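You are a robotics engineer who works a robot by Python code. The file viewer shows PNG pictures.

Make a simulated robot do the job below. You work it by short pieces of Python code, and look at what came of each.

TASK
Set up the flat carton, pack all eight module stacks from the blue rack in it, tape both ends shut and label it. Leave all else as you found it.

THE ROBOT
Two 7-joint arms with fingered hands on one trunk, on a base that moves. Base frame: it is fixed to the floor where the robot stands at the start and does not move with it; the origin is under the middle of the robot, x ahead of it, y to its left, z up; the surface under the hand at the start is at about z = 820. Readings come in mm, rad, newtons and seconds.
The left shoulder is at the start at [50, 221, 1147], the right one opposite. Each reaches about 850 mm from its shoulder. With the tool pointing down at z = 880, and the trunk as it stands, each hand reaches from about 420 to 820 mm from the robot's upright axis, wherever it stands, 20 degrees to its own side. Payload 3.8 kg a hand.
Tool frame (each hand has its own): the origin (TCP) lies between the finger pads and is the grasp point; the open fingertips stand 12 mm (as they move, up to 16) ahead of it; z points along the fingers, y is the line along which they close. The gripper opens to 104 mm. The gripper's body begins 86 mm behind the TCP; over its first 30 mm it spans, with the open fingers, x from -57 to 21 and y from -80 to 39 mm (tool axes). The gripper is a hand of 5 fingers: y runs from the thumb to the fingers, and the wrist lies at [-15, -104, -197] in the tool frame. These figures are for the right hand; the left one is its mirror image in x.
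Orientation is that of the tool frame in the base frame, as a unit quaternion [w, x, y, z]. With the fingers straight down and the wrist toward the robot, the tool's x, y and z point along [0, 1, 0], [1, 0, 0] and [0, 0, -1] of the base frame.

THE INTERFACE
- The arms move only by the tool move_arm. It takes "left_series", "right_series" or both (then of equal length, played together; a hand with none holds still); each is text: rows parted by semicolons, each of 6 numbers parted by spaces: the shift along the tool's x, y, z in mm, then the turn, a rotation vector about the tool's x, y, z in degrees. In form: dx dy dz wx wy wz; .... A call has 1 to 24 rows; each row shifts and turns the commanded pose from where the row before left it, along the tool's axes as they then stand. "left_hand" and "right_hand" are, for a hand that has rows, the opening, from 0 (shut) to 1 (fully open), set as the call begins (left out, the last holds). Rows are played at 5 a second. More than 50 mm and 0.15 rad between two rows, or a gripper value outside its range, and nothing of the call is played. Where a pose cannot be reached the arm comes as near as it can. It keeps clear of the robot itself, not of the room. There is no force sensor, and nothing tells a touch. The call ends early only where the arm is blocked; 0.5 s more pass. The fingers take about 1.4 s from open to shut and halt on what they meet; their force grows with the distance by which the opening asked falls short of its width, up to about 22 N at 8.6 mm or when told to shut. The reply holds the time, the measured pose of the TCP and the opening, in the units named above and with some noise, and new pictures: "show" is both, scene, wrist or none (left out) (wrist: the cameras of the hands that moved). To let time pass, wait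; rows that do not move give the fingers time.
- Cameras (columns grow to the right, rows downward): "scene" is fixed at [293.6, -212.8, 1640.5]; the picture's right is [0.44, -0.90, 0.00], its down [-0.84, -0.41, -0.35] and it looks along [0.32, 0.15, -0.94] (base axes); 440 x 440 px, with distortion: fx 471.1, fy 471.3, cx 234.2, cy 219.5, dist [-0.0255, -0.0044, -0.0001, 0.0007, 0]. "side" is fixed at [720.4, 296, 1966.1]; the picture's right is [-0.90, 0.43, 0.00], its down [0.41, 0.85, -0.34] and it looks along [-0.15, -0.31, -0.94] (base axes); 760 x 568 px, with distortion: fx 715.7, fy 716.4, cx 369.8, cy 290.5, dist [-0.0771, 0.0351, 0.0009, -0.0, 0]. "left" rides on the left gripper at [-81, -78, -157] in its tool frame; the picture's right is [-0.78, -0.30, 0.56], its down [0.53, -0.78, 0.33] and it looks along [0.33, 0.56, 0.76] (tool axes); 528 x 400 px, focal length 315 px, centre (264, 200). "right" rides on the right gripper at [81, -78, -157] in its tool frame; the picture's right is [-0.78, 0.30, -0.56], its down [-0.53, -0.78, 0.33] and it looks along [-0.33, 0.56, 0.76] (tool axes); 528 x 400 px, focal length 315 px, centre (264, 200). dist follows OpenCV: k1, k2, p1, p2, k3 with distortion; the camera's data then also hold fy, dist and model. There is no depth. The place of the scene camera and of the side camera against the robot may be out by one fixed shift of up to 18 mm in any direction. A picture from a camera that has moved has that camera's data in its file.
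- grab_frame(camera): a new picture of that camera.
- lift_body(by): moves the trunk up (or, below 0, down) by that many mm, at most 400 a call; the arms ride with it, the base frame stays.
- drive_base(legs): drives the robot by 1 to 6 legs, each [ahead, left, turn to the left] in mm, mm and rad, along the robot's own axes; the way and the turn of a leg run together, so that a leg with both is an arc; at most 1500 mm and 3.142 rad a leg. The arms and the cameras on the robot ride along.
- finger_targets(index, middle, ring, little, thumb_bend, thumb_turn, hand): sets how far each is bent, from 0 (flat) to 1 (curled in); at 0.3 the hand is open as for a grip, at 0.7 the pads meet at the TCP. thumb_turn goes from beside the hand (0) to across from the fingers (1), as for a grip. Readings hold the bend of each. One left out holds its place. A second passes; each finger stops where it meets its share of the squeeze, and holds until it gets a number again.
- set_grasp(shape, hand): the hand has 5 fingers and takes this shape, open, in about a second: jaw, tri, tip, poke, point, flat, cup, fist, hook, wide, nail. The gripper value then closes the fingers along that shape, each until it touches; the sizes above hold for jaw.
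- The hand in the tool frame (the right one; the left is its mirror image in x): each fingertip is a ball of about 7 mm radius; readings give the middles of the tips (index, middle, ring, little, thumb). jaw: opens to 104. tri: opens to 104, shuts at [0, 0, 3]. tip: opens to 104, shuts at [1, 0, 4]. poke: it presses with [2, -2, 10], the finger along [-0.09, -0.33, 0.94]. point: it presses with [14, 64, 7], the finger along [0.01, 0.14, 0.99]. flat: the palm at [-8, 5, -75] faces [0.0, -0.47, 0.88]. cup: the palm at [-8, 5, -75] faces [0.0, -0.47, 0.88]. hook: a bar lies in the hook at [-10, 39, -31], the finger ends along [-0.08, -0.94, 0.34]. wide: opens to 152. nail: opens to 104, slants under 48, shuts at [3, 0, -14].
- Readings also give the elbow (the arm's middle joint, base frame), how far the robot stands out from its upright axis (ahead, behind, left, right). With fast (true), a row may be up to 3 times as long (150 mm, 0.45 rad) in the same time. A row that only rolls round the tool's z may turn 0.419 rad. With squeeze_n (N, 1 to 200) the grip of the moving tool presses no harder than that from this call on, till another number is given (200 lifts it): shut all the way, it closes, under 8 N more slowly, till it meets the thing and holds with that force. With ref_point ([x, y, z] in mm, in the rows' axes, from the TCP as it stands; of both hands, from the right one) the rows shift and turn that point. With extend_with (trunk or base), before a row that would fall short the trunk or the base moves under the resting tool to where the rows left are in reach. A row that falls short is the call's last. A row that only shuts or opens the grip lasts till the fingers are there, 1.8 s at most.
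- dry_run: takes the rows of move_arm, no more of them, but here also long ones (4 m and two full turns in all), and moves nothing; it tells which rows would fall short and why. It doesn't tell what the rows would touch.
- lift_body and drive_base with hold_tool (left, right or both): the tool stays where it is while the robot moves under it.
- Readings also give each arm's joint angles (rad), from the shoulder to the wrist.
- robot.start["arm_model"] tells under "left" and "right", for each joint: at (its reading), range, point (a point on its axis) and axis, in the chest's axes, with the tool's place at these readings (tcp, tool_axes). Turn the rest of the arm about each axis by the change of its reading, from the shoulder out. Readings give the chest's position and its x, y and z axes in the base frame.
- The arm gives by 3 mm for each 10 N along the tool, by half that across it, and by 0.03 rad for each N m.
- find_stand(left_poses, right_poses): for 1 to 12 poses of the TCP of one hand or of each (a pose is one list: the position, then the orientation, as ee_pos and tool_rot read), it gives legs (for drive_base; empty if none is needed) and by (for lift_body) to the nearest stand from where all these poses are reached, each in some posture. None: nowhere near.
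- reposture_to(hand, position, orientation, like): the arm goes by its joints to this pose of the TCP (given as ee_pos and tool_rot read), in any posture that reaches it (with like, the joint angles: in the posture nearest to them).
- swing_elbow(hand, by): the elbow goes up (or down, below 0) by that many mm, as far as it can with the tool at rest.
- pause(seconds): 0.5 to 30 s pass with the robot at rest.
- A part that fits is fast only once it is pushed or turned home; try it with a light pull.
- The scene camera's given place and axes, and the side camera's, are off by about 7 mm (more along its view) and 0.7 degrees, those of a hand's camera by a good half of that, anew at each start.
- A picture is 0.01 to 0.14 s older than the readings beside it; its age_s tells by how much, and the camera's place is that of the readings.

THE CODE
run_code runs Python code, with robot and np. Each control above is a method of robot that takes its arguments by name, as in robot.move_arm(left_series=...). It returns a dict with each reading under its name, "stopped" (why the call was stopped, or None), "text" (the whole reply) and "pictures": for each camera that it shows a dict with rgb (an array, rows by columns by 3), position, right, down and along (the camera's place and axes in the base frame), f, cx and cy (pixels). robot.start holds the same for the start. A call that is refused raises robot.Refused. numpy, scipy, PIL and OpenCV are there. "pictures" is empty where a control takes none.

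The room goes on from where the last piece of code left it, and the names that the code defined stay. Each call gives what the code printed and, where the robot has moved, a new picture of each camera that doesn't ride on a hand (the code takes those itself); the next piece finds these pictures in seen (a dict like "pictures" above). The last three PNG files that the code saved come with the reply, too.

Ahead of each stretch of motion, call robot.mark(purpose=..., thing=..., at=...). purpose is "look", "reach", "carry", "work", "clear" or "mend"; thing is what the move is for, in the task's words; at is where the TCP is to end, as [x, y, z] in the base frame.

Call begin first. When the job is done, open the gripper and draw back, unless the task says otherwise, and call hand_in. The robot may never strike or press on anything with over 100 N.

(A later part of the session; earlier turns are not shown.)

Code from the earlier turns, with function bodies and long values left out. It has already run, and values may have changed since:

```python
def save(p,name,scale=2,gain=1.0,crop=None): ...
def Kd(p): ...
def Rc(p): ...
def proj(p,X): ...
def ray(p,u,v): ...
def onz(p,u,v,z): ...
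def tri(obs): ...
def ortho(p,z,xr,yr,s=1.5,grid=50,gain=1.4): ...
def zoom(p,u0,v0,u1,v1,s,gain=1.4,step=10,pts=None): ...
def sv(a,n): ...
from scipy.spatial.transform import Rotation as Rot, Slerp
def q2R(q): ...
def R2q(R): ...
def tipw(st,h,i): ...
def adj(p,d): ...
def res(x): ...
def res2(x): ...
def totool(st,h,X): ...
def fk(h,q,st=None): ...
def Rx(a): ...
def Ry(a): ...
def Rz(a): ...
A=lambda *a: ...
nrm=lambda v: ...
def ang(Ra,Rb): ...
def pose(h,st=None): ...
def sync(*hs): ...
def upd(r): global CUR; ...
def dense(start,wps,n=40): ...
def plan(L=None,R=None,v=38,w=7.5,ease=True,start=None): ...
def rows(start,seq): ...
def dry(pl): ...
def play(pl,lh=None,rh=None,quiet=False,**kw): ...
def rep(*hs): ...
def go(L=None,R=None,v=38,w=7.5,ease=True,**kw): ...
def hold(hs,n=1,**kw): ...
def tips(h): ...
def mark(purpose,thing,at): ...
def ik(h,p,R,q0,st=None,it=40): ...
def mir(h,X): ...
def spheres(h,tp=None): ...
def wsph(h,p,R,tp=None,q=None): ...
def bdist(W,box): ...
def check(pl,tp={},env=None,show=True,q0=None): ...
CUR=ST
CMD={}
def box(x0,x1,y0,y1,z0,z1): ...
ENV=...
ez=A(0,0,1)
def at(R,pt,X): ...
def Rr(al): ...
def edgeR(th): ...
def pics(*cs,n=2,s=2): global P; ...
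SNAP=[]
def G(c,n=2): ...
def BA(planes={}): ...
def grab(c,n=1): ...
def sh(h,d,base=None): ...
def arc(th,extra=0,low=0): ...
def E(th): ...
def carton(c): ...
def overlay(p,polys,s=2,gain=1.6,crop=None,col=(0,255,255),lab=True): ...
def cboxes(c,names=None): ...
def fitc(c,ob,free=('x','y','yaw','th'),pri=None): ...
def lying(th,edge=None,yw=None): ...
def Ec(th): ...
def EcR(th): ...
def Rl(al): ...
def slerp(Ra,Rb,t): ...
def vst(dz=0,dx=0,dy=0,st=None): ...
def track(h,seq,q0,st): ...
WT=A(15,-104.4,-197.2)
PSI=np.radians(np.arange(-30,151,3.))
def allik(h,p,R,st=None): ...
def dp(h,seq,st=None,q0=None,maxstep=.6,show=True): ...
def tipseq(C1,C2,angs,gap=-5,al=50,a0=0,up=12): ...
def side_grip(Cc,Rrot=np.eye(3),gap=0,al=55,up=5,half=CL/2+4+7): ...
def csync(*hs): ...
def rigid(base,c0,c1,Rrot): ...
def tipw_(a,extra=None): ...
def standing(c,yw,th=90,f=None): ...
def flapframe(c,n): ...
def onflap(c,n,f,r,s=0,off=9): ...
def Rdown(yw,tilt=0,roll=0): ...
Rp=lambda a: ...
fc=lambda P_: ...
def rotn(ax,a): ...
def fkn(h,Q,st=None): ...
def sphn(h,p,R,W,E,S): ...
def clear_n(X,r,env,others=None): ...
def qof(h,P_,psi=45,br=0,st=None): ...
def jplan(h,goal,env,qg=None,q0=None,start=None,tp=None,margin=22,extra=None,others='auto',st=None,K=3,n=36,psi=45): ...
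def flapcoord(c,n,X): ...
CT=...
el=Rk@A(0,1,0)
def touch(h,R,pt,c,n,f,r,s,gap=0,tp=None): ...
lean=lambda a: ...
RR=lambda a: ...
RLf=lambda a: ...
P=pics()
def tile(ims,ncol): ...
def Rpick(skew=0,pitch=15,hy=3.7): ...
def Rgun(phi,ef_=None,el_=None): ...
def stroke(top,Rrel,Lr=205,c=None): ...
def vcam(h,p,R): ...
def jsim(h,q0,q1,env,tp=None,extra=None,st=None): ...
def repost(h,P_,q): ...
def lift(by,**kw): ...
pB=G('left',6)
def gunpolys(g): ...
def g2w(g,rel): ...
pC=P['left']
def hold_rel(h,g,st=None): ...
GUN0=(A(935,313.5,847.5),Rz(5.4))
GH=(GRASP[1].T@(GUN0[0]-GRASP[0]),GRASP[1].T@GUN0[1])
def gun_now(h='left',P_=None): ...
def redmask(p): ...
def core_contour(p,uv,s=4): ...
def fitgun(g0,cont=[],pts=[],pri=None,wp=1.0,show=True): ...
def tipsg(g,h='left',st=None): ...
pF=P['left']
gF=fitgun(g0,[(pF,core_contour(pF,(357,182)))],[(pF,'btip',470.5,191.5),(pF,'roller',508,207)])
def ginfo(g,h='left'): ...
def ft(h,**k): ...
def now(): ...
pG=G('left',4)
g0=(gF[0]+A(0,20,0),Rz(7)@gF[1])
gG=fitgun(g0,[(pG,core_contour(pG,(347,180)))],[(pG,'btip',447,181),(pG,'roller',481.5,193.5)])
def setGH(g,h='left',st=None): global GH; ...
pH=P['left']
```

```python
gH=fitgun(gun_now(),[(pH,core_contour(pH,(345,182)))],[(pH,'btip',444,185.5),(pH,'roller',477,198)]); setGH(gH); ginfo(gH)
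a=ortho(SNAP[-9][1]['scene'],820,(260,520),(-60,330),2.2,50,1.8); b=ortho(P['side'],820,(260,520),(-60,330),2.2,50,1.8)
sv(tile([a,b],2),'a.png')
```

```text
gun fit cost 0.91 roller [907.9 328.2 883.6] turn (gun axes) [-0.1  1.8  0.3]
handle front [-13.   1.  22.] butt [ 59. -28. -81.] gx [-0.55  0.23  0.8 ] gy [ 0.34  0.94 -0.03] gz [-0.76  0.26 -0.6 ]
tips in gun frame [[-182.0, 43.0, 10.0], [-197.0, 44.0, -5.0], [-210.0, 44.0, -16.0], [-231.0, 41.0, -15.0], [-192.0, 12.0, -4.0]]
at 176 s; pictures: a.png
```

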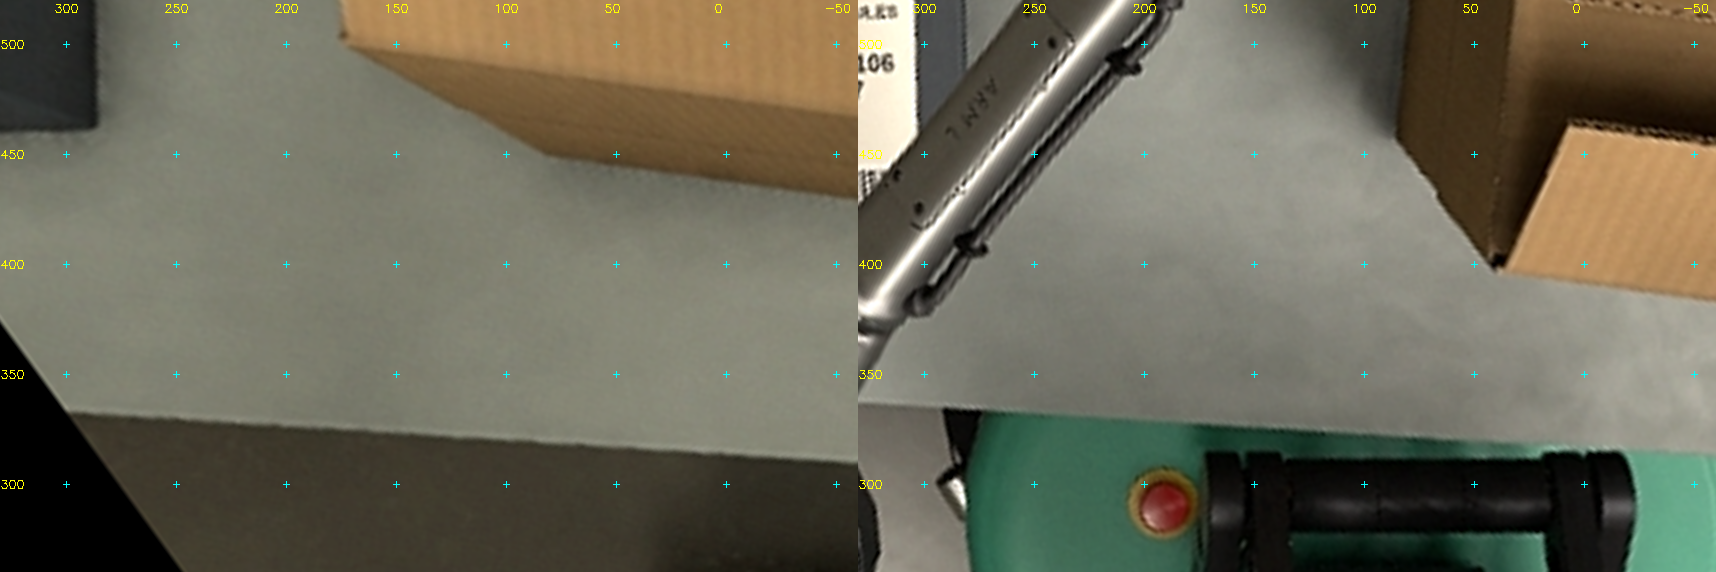

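```python
ST100={'chest position':[-16.3-1.8,1.2,1252.0],'chest axes':[[0.9989,0.0,-0.0477],[0.0,1.0,0.0],[0.0477,0.0,0.9989]]}
def stn(bx,by,dz=0): return vst(dz,bx,by,ST100)
HY=28.5
Rge=Rz(-4); GE=(A(326,182,847.5)+Rge@A(175,-HY,0),Rge)
def tool_for(g,GH_=None):
    t,Rr_=GH_ or GH; R=g[1]@Rr_.T; return (g[0]-R@t,R)
LAY=tool_for(GE); print('LAY',LAY[0],LAY[0]+LAY[1]@WT)
# dagger grip: tool x = +gx, palm normal = +gy
def dagger(tilt=-62,hc=(0,7,-55),gxp=-241):
    Rt=Rdown(-90,tilt); pt=A(gxp,HY,-1)-Rt@np.array(hc,float); return (Rt.T@(-pt),Rt.T)
GHd=dagger(); PICK=tool_for(GE,GHd); print('PICK',PICK[0],PICK[0]+PICK[1]@WT,PICK[1].round(2))
def stroke2(top,GH_,c=None,lst=None):
    c=A(CT['t'][0],CT['t'][1],top); out=[]
    for s,z,phi in lst or ((-145,-50,100),(-145,0,97),(-130,12,90),(-60,12,85),(20,12,80),(100,12,75),(135,12,68),(145,-5,55),(145,-50,40),(145,-50,25)):
        out.append(tool_for((c+el*s+ez*z,Rgun(phi)),GH_))
    return out
for bx,by,dz in ((-150,-90,0),(-120,-90,0),(-120,-50,0),(-150,-90,80),(-100,-60,60)):
    st=stn(bx,by,dz); print('--',bx,by,dz)
    cur=(CMD['left'][0]+A(bx,by,0),CMD['left'][1])
    for n,P_ in (('cur',cur),('lay',LAY),('pick',PICK)):
        q,m=qof('left',P_,45,0,st); q1,m1=qof('left',P_,45,1,st); print(n,q.round(2),round(m,2),'|',q1[4:].round(2),round(m1,2))
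    for top in (1016,926):
        q,m=dp('left',stroke2(top,GHd),st,show=False); print(top,m.round(2),q[0].round(2),q[4].round(2),q[-1].round(2))
    print('hold',qof('right',at(Rdown(-10,30),A(-11,100,-17),A(540,-35,1023)),30,0,st))
```

```text
LAY [308.46 188.77 850.63] [112.96 114.81 930.12]
PICK [263.78 238.33 826.86] [ 270.01  112.48 1011.62] [[ 1.   -0.03  0.06]
 [-0.07 -0.47  0.88]
 [ 0.   -0.88 -0.47]]
-- -150 -90 0
cur [ 1.14  0.25 -0.75  0.69 -0.08 -1.3   1.98] 0.24 | [ 2.61  1.25 -1.33] 0.24
lay [-0.15  0.65 -0.53  1.94 -0.85 -1.16  2.53] 0.47 | [ 2.29  1.16 -0.61] 0.57
pick [ 0.69  0.77 -1.06  1.65  0.6  -1.7  -0.88] 0.3 | [-2.54  1.7   2.26] 0.3
1016 [ 0.32  0.29  0.31  0.31  0.36  0.5   0.38  0.32  0.24 -0.34] [ 1.84 -0.03 -2.08  1.18 -0.08 -0.53 -2.68] [ 1.57  0.65 -1.52  1.44 -0.39 -0.18 -2.64] [ 1.17  0.35 -0.28  0.19 -0.4   0.92 -2.75]
926 [ 0.31  0.26  0.28  0.28  0.44  0.32  0.3   0.23 -0.38 -0.72] [ 1.55 -0.03 -1.95  1.06 -0.37 -0.54 -2.69] [ 1.2   0.6  -1.23  1.38 -0.77 -0.12 -2.57] [ 1.04  0.32 -0.08  0.19 -0.51  1.01 -2.84]
hold (array([ 0.79, -0.11, -0.98,  1.22, -0.53, -1.25,  1.24]), np.float64(0.2937605674213722))
-- -120 -90 0
cur [ 1.14  0.25 -0.75  0.69 -0.08 -1.3   1.98] 0.24 | [ 2.61  1.25 -1.33] 0.24
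lay [-0.25  0.67 -0.51  2.01 -0.9  -1.17  2.57] 0.44 | [ 2.25  1.17 -0.58] 0.51
pick [ 0.67  0.85 -1.1   1.77  0.62 -1.71 -0.8 ] 0.3 | [-2.52  1.71  2.34] 0.3
1016 [0.28 0.29 0.3  0.44 0.57 0.7  0.76 0.78 0.53 0.22] [ 0.93 -0.12 -0.82  1.33 -0.01 -0.59  1.96] [ 0.8   0.16 -0.31  1.59  0.79 -0.64  1.45] [ 0.83  0.37  0.    0.67  2.49 -0.81  0.54]
926 [ 0.29  0.26  0.27  0.27  0.33  0.29  0.33  0.29  0.15 -0.48] [ 1.6   0.01 -2.    1.23 -0.31 -0.66 -2.71] [ 1.2   0.69 -1.28  1.54 -0.64 -0.21 -2.67] [ 1.02  0.33 -0.07  0.19 -0.51  1.04 -2.84]
hold (array([ 0.67, -0.11, -0.94,  1.35, -0.62, -1.29,  1.18]), np.float64(0.29554382420015385))
-- -120 -50 0
cur [ 1.14  0.25 -0.75  0.69 -0.08 -1.3   1.98] 0.24 | [ 2.61  1.25 -1.33] 0.24
lay [-0.13  0.65 -0.68  1.99 -0.91 -1.3   2.57] 0.43 | [ 2.24  1.3  -0.57] 0.52
pick [ 0.84  0.79 -1.32  1.75  0.71 -1.7  -0.67] 0.3 | [-2.43  1.7   2.47] 0.3
1016 [0.27 0.3  0.32 0.32 0.35 0.43 0.54 0.39 0.28 0.3 ] [ 1.86 -0.12 -2.08  1.19  0.01 -0.61 -2.73] [ 1.64  0.63 -1.62  1.56 -0.32 -0.33 -2.66] [ 0.76  0.4  -0.19  0.81 -0.39  0.67 -2.71]
926 [ 0.24  0.28  0.41  0.36  0.32  0.31  0.32  0.35  0.31 -0.36] [ 1.64 -0.16 -2.1   1.07 -0.23 -0.65 -2.62] [ 1.89  0.47 -2.24  1.51 -0.8  -0.64 -1.81] [ 1.1   0.31 -2.15  0.19 -1.47 -1.14  0.02]
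hold (array([ 0.54, -0.07, -0.8 ,  1.49, -0.67, -1.23,  1.05]), np.float64(0.33148044140939953))
-- -150 -90 80
cur [ 1.24  0.02 -0.79  0.19 -0.15 -1.04  2.11] -0.28 | [ 2.99  1.04 -1.03] -0.28
lay [-0.13  0.5  -0.53  1.64 -1.05 -1.01  2.71] 0.3 | [ 2.14  1.07 -0.39] 0.72
pick [ 0.38  0.48 -0.67  1.41  0.19 -1.61 -1.12] 0.4 | [-2.55  1.49  2.31] 0.32
1016 [ 0.33  0.29  0.3   0.32  0.29  0.31  0.31  0.22 -0.34 -0.68] [ 1.6  -0.03 -1.99  1.08 -0.33 -0.55 -2.68] [ 1.22  0.6  -1.23  1.39 -0.62 -0.12 -2.71] [ 1.05  0.32 -0.09  0.19 -0.51  1.   -2.83]
926 [ 0.31  0.32  0.34  0.38  0.44  0.42  0.33  0.08 -0.75 -1.14] [ 1.06 -0.09 -1.35  0.84  2.23  0.33  0.2 ] [ 0.84  0.41 -0.82  1.26  2.43 -0.07  0.1 ] [ 0.94  0.3  -0.21  0.19  2.84 -1.08  0.2 ]
hold (array([ 0.84, -0.1 , -1.2 ,  0.99, -0.49, -1.16,  1.51]), np.float64(0.3001698220688607))
-- -100 -60 60
cur [ 1.15  0.14 -0.77  0.41 -0.13 -1.11  2.07] -0.04 | [ 2.87  1.11 -1.1 ] -0.04
lay [-0.24  0.55 -0.61  1.82 -1.08 -1.15  2.7 ] 0.3 | [ 2.12  1.22 -0.4 ] 0.69
pick [ 0.36  0.61 -0.83  1.67  0.3  -1.71 -0.92] 0.3 | [-2.56  1.6   2.45] 0.3
1016 [0.3  0.29 0.29 0.28 0.3  0.43 0.39 0.32 0.23 0.23] [ 1.73 -0.08 -2.07  1.27 -0.15 -0.72 -2.7 ] [ 1.38  0.69 -1.46  1.64 -0.47 -0.35 -2.7 ] [ 0.72  0.33 -0.04  0.68 -0.51  0.84 -2.76]
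926 [ 0.35  0.17  0.21  0.28  0.35  0.52  0.41  0.3   0.1  -0.56] [ 1.05 -0.05 -1.42  1.09  2.51  0.51 -0.06] [ 0.88  0.55 -1.02  1.54  2.51  0.18  0.16] [ 0.92  0.28 -0.11  0.19  2.74 -1.09  0.19]
hold (array([ 0.47, -0.07, -0.86,  1.4 , -0.77, -1.16,  1.19]), np.float64(0.3350386670062098))
at 176 s; pictures: none, as the robot has not moved
```

```python
ST0={'chest position':[12.2,0.4,1150.0],'chest axes':[[0.99,0.0,-0.1411],[0.0,1.0,0.0],[0.1411,0.0,0.99]]}
def st0(bx,by,dz=0): return vst(dz,bx,by,ST0)
def psiq(h,seq,st,psi,br=0):
    o=[]
    for P_ in seq:
        Q,M,El=allik(h,*P_,st); i=np.abs(PSI-np.radians(psi)).argmin(); o.append((round(float(M[i,br]),2),Q[i,br,4:].round(1).tolist()))
    return o
for bx,by in ((-150,-80),(-130,-80),(-150,-120)):
    st=st0(bx,by); print('--',bx,by)
    cur=(CMD['left'][0]+A(bx,by,0),CMD['left'][1])
    for n,P_ in (('cur',cur),('lay',LAY),('pick',PICK)):
        q,m=qof('left',P_,45,0,st); print(n,q.round(2),round(m,2))
    for top in (1016,926):
        for ps in (20,50): print(top,ps,psiq('left',stroke2(top,GHd)[::2]+stroke2(top,GHd)[-1:],st,ps))
    print('hold',qof('right',at(Rdown(-10,30),A(-11,100,-17),A(540,-35,1023)),30,0,st))
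```

```text
-- -150 -80
cur [ 1.23  0.39 -0.7   1.1  -0.02 -1.61  1.85] 0.4
lay [-0.15  0.73 -0.41  2.32 -0.71 -1.34  2.31] 0.19
pick [ 1.44  0.99 -1.65  1.97  1.05 -1.71 -0.61] 0.3
1016 20 [(-0.04, [0.0, -0.8, 1.5]), (0.03, [0.2, -0.8, 1.6]), (0.5, [0.7, -0.8, 1.6]), (0.85, [1.3, -0.7, 1.4]), (0.71, [2.2, -0.5, 1.0]), (0.32, [2.5, -0.5, 0.8])]
1016 50 [(0.23, [0.1, -0.8, 1.9]), (0.33, [0.3, -0.8, 2.0]), (0.84, [0.8, -0.6, 2.0]), (0.93, [1.7, -0.3, 1.5]), (-0.27, [3.1, -0.4, 0.4]), (0.03, [-2.8, -0.5, 0.3])]
926 20 [(0.04, [-0.0, -0.6, 1.5]), (0.11, [0.2, -0.7, 1.6]), (0.53, [0.7, -0.7, 1.5]), (0.83, [1.4, -0.6, 1.2]), (0.43, [2.4, -0.6, 0.6]), (0.11, [2.8, -0.7, 0.5])]
926 50 [(0.29, [-0.0, -0.6, 2.1]), (0.41, [0.2, -0.6, 2.1]), (0.87, [0.7, -0.4, 2.0]), (0.93, [1.9, -0.3, 1.1]), (-0.13, [-3.0, -0.5, 0.1]), (0.05, [-2.8, -0.7, 0.2])]
hold (array([ 0.9 , -0.1 , -0.88,  1.52, -0.48, -1.48,  1.  ]), np.float64(0.2988721762013134))
-- -130 -80
cur [ 1.23  0.39 -0.7   1.1  -0.02 -1.61  1.85] 0.4
lay [-0.24  0.75 -0.4   2.37 -0.75 -1.35  2.33] 0.14
pick [ 1.52  1.02 -1.76  2.05  1.08 -1.68 -0.55] 0.33
1016 20 [(-0.04, [-0.0, -0.8, 1.5]), (0.02, [0.1, -0.9, 1.6]), (0.51, [0.7, -0.9, 1.6]), (0.88, [1.3, -0.7, 1.5]), (0.78, [2.1, -0.5, 1.1]), (0.38, [2.5, -0.5, 0.9])]
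1016 50 [(0.24, [0.1, -0.8, 1.9]), (0.34, [0.3, -0.8, 2.0]), (0.87, [0.7, -0.6, 2.0]), (1.02, [1.6, -0.3, 1.6]), (-0.27, [3.1, -0.3, 0.4]), (0.06, [-2.8, -0.4, 0.3])]
926 20 [(0.05, [-0.0, -0.7, 1.6]), (0.11, [0.1, -0.7, 1.6]), (0.54, [0.7, -0.7, 1.5]), (0.85, [1.4, -0.6, 1.3]), (0.48, [2.4, -0.5, 0.7]), (0.14, [2.7, -0.6, 0.5])]
926 50 [(0.31, [-0.0, -0.7, 2.1]), (0.42, [0.1, -0.7, 2.1]), (0.83, [0.6, -0.5, 2.1]), (0.99, [1.8, -0.2, 1.3]), (-0.11, [-3.0, -0.5, 0.1]), (0.08, [-2.8, -0.6, 0.2])]
hold (array([ 0.86, -0.09, -0.9 ,  1.6 , -0.5 , -1.52,  0.99]), np.float64(0.31169737809198056))
-- -150 -120
cur [ 1.23  0.39 -0.7   1.1  -0.02 -1.61  1.85] 0.4
lay [-0.29  0.74 -0.22  2.33 -0.65 -1.21  2.3 ] 0.19
pick [ 1.37  1.09 -1.58  1.98  1.01 -1.68 -0.71] 0.33
1016 20 [(0.05, [0.1, -0.8, 1.5]), (0.13, [0.3, -0.9, 1.6]), (0.61, [0.8, -0.8, 1.5]), (0.88, [1.5, -0.7, 1.3]), (0.6, [2.3, -0.6, 0.9]), (0.27, [2.6, -0.6, 0.8])]
1016 50 [(0.35, [0.2, -0.8, 1.9]), (0.45, [0.4, -0.8, 2.0]), (0.95, [0.9, -0.5, 1.9]), (0.88, [2.0, -0.4, 1.2]), (-0.26, [3.1, -0.5, 0.4]), (-0.05, [-2.9, -0.6, 0.4])]
926 20 [(0.13, [0.1, -0.7, 1.5]), (0.2, [0.3, -0.7, 1.5]), (0.62, [0.9, -0.7, 1.4]), (0.9, [1.6, -0.6, 1.1]), (0.38, [2.5, -0.7, 0.6]), (0.09, [2.8, -0.8, 0.5])]
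926 50 [(0.41, [0.1, -0.6, 2.0]), (0.52, [0.3, -0.7, 2.1]), (0.91, [0.9, -0.4, 1.9]), (0.65, [2.2, -0.3, 0.9]), (-0.18, [-3.0, -0.6, 0.2]), (-0.02, [-2.9, -0.8, 0.3])]
hold (array([ 1.12, -0.1 , -1.11,  1.38, -0.29, -1.54,  1.21]), np.float64(0.2969945201427329))
at 176 s; pictures: none, as the robot has not moved
```

```python
def gunsph(g):
    S=[[0,0,z,13] for z in (-13,0,13)]+[[-107+30*np.cos(a),58+30*np.sin(a),0,27] for a in np.arange(8)*np.pi/4]+[[x,HY,-2,17] for x in range(-180,-295,-22)]+[[-40,25,0,26],[-25,12,0,26]]
    S=np.array(S,float); S[:,:3]=S[:,:3]@g[1].T+g[0]; return S
envc={**ENV,**cboxes(CT,['Bp','Cp','A','B','C','D'])}; envc.pop('gun')
W,N=wsph('left',*CMD['left'],None,np.array(CUR['left_joint angles'])); W=np.vstack([W,gunsph(gun_now())])
print({n:round(min(bdist(W+A(-160*t,-100*t,0,0),b).min() for t in np.linspace(0,1,11))) for n,b in envc.items()})
def drive(legs,**kw):
    r=upd(robot.drive_base(legs=legs,**kw)); print(r['stopped'],[l for l in r['text'].split('\n') if not any(l.startswith(x) for x in ('time_s','left_','right_','left joints allow','right joints allow'))])
    csync(); rep(); return r
mark('carry','tape gun',CMD['left'][0]+A(-160,-100,0))
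r=drive([[-160,-100,0]])
pics(); sv(tile([overlay(P['left'],gunpolys(gun_now()),2,1.8),overlay(P['scene'],gunpolys(gun_now()),4,1.8,(0,0,260,200)),overlay(P['side'],gunpolys(gun_now()),4,1.8,(250,370,510,568))],2),'a.png')
```

```text
{'table': 38, 'disp': 30, 'board': 137, 'rack': 47, 'C': 127, 'Cp': 59, 'D': 255, 'B': 59, 'Bp': 32, 'A': 60}
None ['trunk travel left (down, up): [-126.0, 331.0]', 'robot x, y, heading: [-164.0, -103.1, -0.004]', 'stands out: [750.0, 366.0, 451.0, 569.0]', 'chest position: [-108.5, -101.6, 1044.0]', 'chest axes: [[0.9593, -0.0001, -0.2822], [-0.0001, 1.0, -0.0005], [0.2822, 0.0005, 0.9593]]']
csync left [-162.35 -101.6     1.31] 0.12
csync right [-162.   -101.78    0.14] 0.09
left t=178.1 pos [567.  224.9 965.4] err [ 1.23  0.9  -1.41] rot err [-0.02  0.08 -0.06] w 21.2 bend [0.66, 0.71, 0.73, 0.76, 0.7, 1.0] q [ 1.77  0.64 -1.16  1.31  0.49 -1.79  1.99]
right t=178.1 pos [ 273.8 -408.5  918.5] err [ 0.53 -1.39 -1.38] rot err [-0.05  0.07 -0.14] w 96.1 bend [0.31, 0.3, 0.3, 0.3, 0.35, 0.97] q [ 0.73  1.92 -0.45  2.01 -0.53  1.02  1.97]
at 180 s; pictures: scene, side
```

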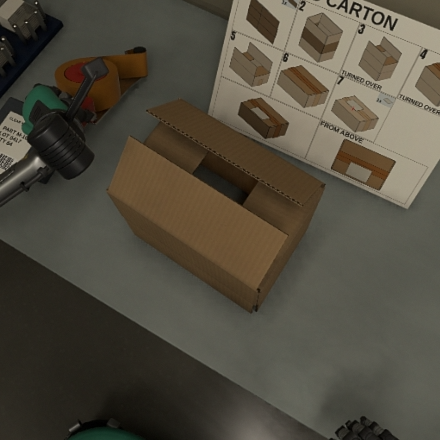

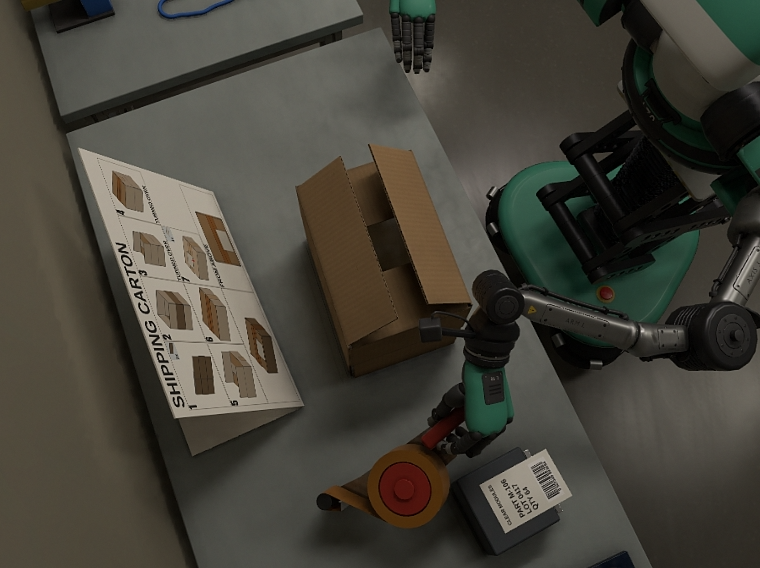

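View /workdir/runs/start0/a.png

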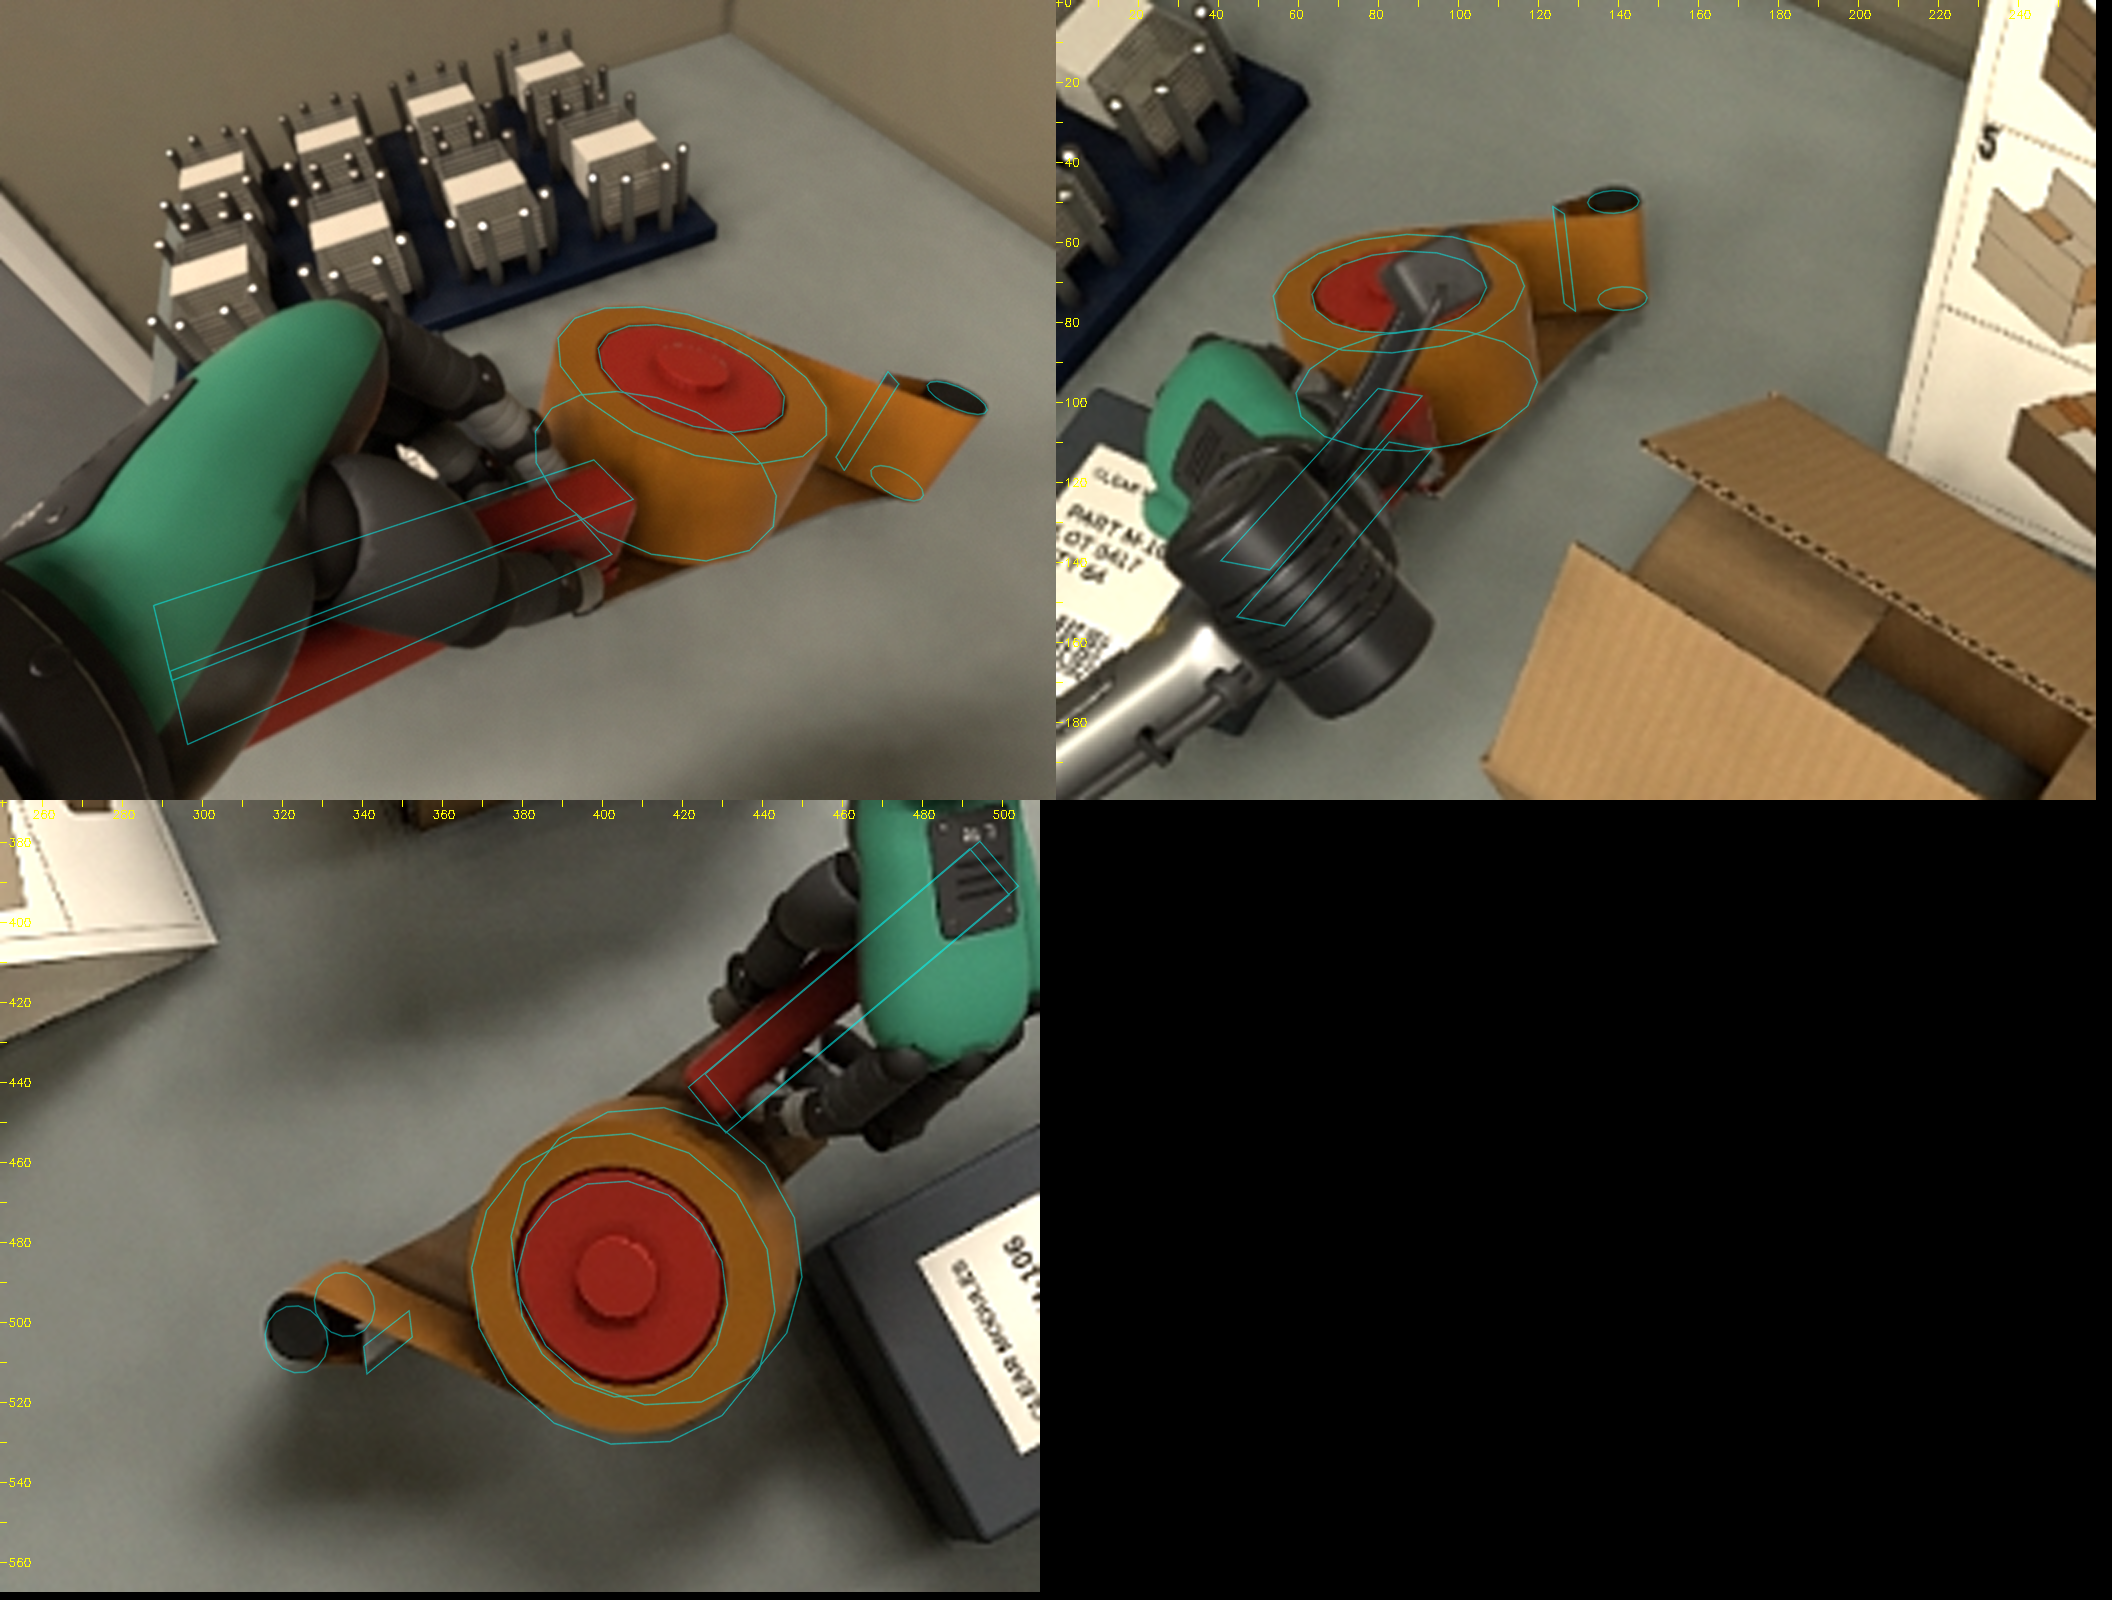

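```python
pRack=[pB,pC,pF,pH,P['left']]
mark('carry','tape gun',CMD['left'][0])
r=lift(100,hold_tool='left')
def gcheck(pl,h,env,GH_=None):
    t,Rr_=GH_ or GH; o={}
    for k,(p,R) in enumerate(pl[h]):
        S=gunsph((p+R@t,R@Rr_))
        for n,b in env.items():
            d=bdist(S,b).min()
            if d<o.get(n,(1e9,))[0]: o[n]=(round(float(d)),k)
    print('gun clearance',{n:x for n,x in o.items() if x[0]<45})
LAY=tool_for(GE)
w1=tool_for((A(672,160,900),Rz(0)@Ry(14))); w2=tool_for((GE[0]+A(12,0,22),Rge@Ry(1)))
pl=plan([w1,w2],v=[30,30],w=5); _=check(pl,env=envc); gcheck(pl,'left',envc); print(dry(pl))
```

```text
None ['trunk travel left (down, up): [-226.0, 231.0]', 'robot x, y, heading: [-163.9, -103.1, -0.004]', 'stands out: [750.0, 366.0, 423.0, 563.0]', 'chest position: [-151.1, -101.6, 1153.7]', 'chest axes: [[0.9901, 0.0, -0.1407], [-0.0001, 1.0, -0.0004], [0.1407, 0.0004, 0.9901]]']
csync right [  0.   0. 100.] 0.0
left t=182.8 pos [565.6 225.3 964.4] err [-0.17  1.3  -2.41] rot err [-0.01  0.19 -0.06] w 21.2 bend [0.66, 0.71, 0.73, 0.76, 0.7, 1.0] q [ 1.5   0.55 -1.27  1.09  0.45 -1.55  2.1 ]
right t=182.8 pos [ 273.8 -407.4 1018.4] err [ 0.53 -0.29 -1.48] rot err [-0.03  0.16  0.1 ] w 96.1 bend [0.31, 0.3, 0.3, 0.3, 0.35, 0.97] q [ 0.14  1.96 -0.11  1.88 -0.43  0.96  1.87]
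left 11 rows, ik err 0.1 q [ 0.57  1.21 -1.08  2.32 -0.33 -1.55  2.68] {'table': (35, 'tip', 10), 'B': (42, 'flange', 1), 'Bp': (41, 'wrist', 0), 'A': (44, 'flange', 1)}
hand-hand 403 at row 4
gun clearance {'table': (23, 10), 'disp': (18, 6)}
every row is in reach
at 184 s; pictures: scene, side
```

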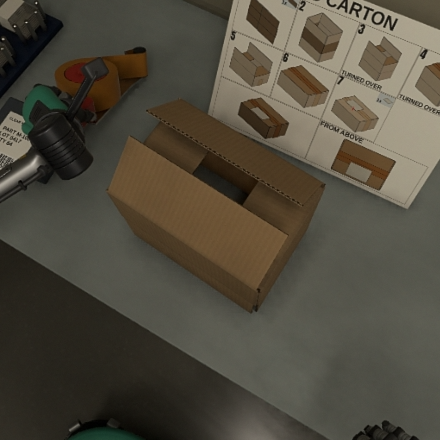

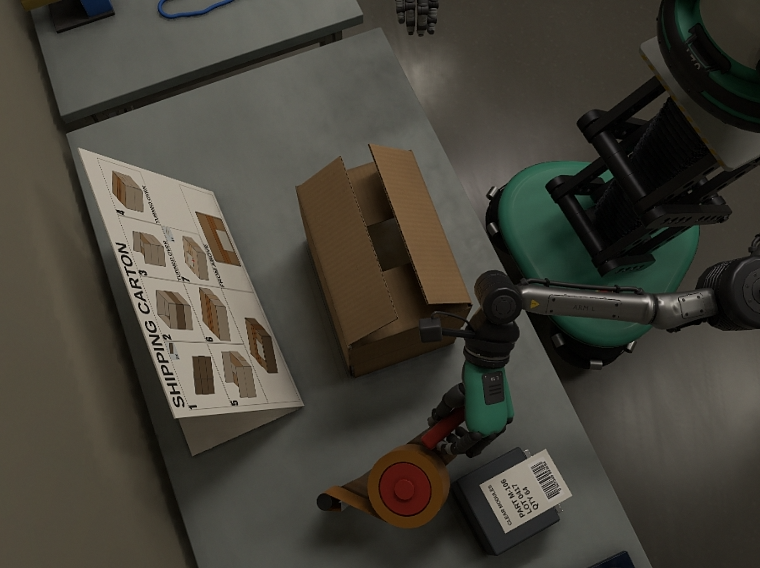

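```python
mark('carry','tape gun',LAY[0])
r=play(pl)
pics(); pI=P['left']; gp=gunpolys(gun_now())
edge={'edge':np.array([[326+.068*(y-182),y,820.] for y in (60,300)])}
sv(tile([overlay(P['left'],{**gp,**edge},2,1.8),overlay(P['side'],{**gp,**edge},4,1.8,(400,300,660,520))],2),'a.png')
```

```text
left t=186.8 pos [322.7 188.2 875.1] err [ 2.15 -0.57 -0.9 ] rot err [-0.09 -0.1  -0.02] w 22.0 bend [0.67, 0.72, 0.74, 0.77, 0.7, 0.99] q [ 0.99  1.25 -1.51  2.31 -0.25 -1.58  2.81]
at 188 s; pictures: scene, side
```

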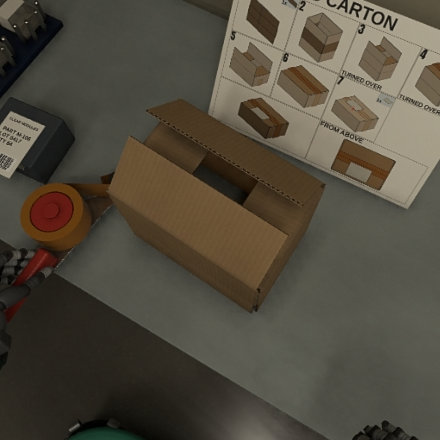

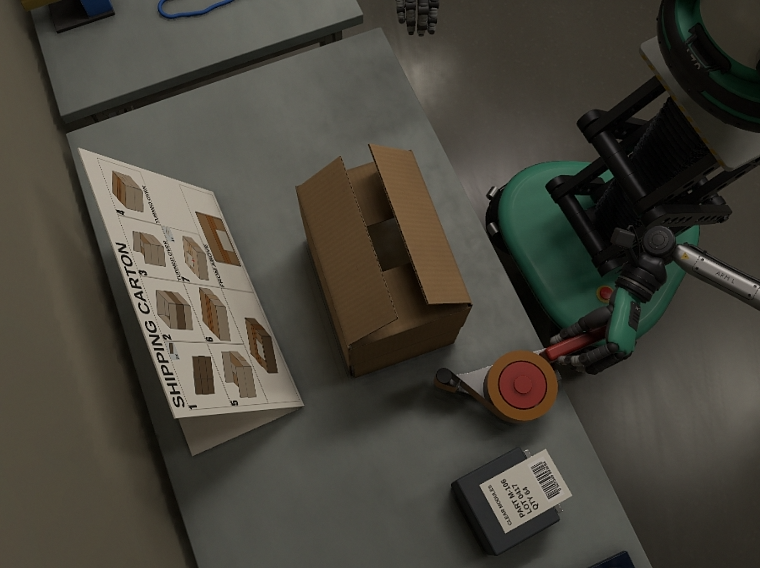

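View /workdir/runs/start0/a.png

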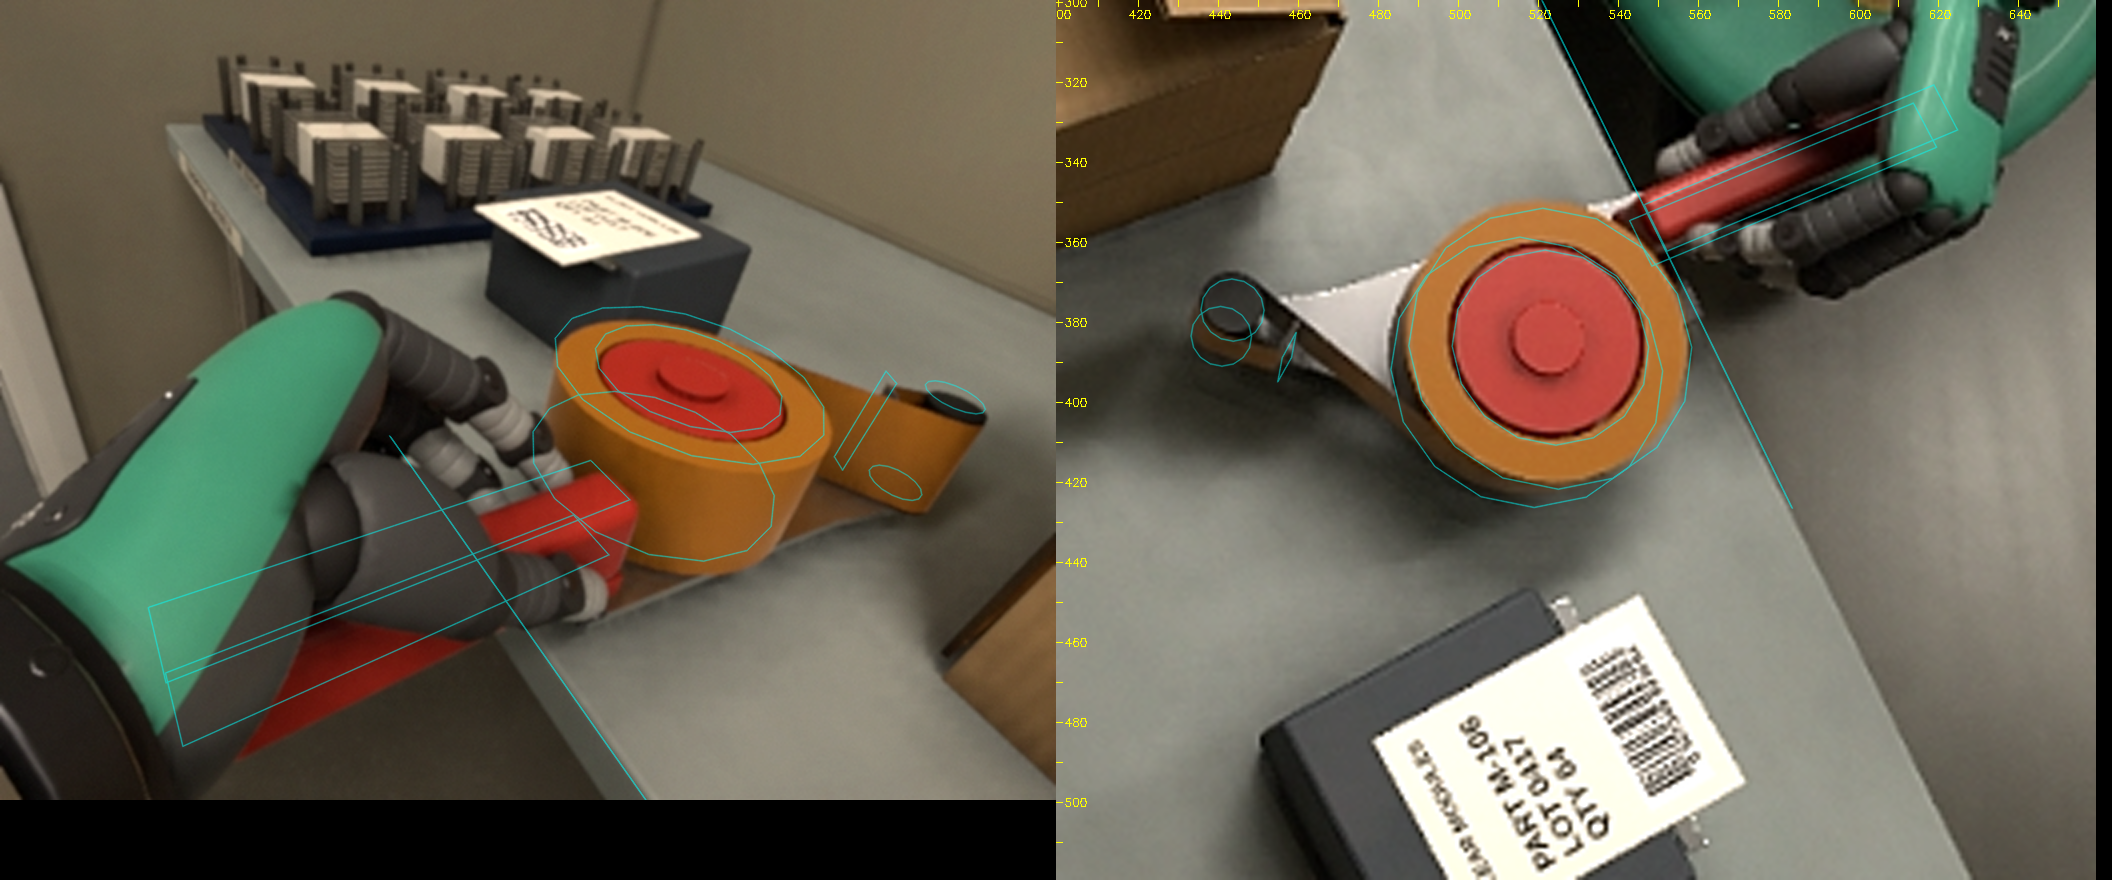

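```python
gI=fitgun(gun_now(),[(pI,core_contour(pI,(346,190)))],[(pI,'btip',443,191.5),(pI,'roller',477,204)]); setGH(gI); ginfo(gI)
LAY=tool_for((GE[0]+A(0,0,-0.5),GE[1])); print(LAY[0],np.degrees(ang(LAY[1],CMD['left'][1])))
r=go([(LAY[0]+A(1,0,7),LAY[1]),LAY],v=[10,4],w=2)
pics(); pJ=P['left']
gJ=fitgun(gun_now(),[(pJ,core_contour(pJ,(346,190)))],[]); print(np.degrees(Rot.from_matrix(GE[1].T@gJ[1]).as_rotvec()),gJ[0]-GE[0])
sv(tile([overlay(P['left'],{**gunpolys(GE),**edge},2,1.8),overlay(P['side'],{**gunpolys(GE),**edge},4,1.8,(400,300,660,520))],2),'b.png')
```

```text
gun fit cost 0.24 roller [514.5 136.8 863.5] turn (gun axes) [-2.9  1.3 -0.7]
handle front [-12.  -1.  26.] butt [ 58. -28. -79.] gx [-0.54  0.21  0.81] gy [0.37 0.93 0.01] gz [-0.75  0.31 -0.58]
tips in gun frame [[-186.0, 43.0, 13.0], [-202.0, 43.0, -1.0], [-214.0, 43.0, -12.0], [-234.0, 42.0, -12.0], [-193.0, 11.0, -4.0]]
[305.86 190.08 853.19] 3.765430163434127
left t=191.6 pos [305.8 190.6 853.9] err [-0.06  0.52  0.71] rot err [-0.08 -0.38 -0.11] w 22.3 bend [0.67, 0.72, 0.74, 0.77, 0.7, 0.99] q [ 0.92  1.22 -1.57  2.28 -0.4  -1.64  2.87]
gun fit cost 0.08 roller [494.9 135.3 848.3] turn (gun axes) [-0.  -0.2 -2.7]
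[-0.08 -0.54 -2.78] [-3.68 -6.07  0.76]
at 193 s; pictures: scene, side
```

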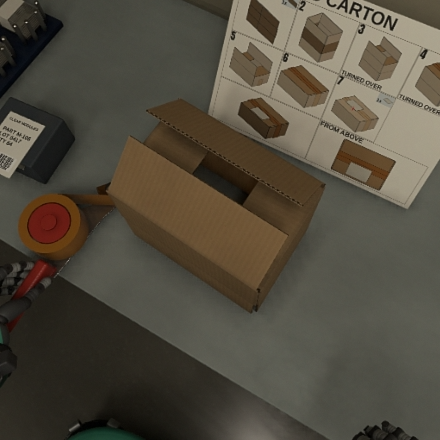

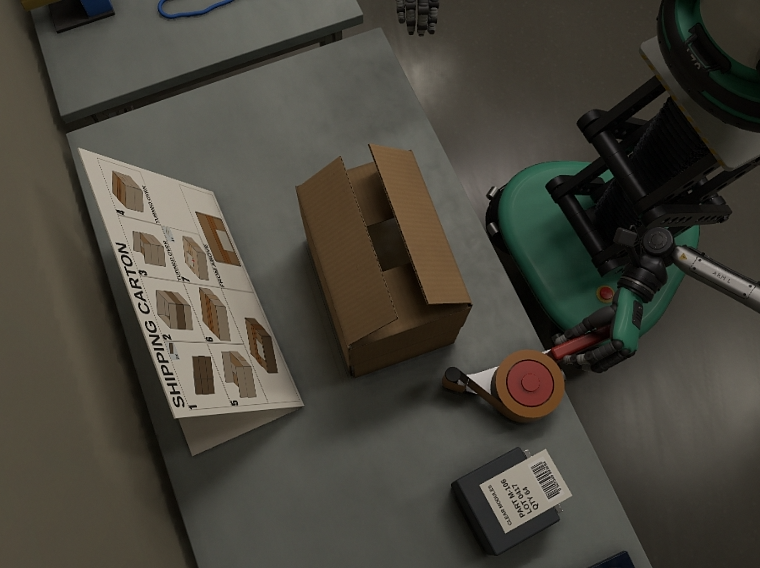

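```python
mark('clear','tape gun',CMD['left'][0])
r=hold(['left'],1,lh=0.75)
pics(); pK=G('left',4)
gK=fitgun(GE,[(pK,core_contour(pK,(346,190))),(P['side'],core_contour(P['side'],(531,383)))],[]); print(np.degrees(Rot.from_matrix(GE[1].T@gK[1]).as_rotvec()),gK[0]-GE[0])
sv(tile([overlay(pK,{**gunpolys(GE),**edge},2,1.8),overlay(P['side'],{**gunpolys(GE),**edge},4,1.8,(400,300,660,520))],2),'b.png')
```

```text
left t=195.4 pos [305.3 190.5 853.8] err [-0.56  0.42  0.61] rot err [-0.15  0.18 -0.24] w 77.4 bend [0.4, 0.4, 0.4, 0.41, 0.41, 0.99] q [ 0.92  1.22 -1.56  2.28 -0.39 -1.64  2.86]
gun fit cost 34564.88 roller [475.5  92.7 850.4] turn (gun axes) [-3.   7.2 -7.7]
[-3.02  7.24 -7.73] [-23.1  -48.63   2.93]
at 198 s; pictures: scene, side
```

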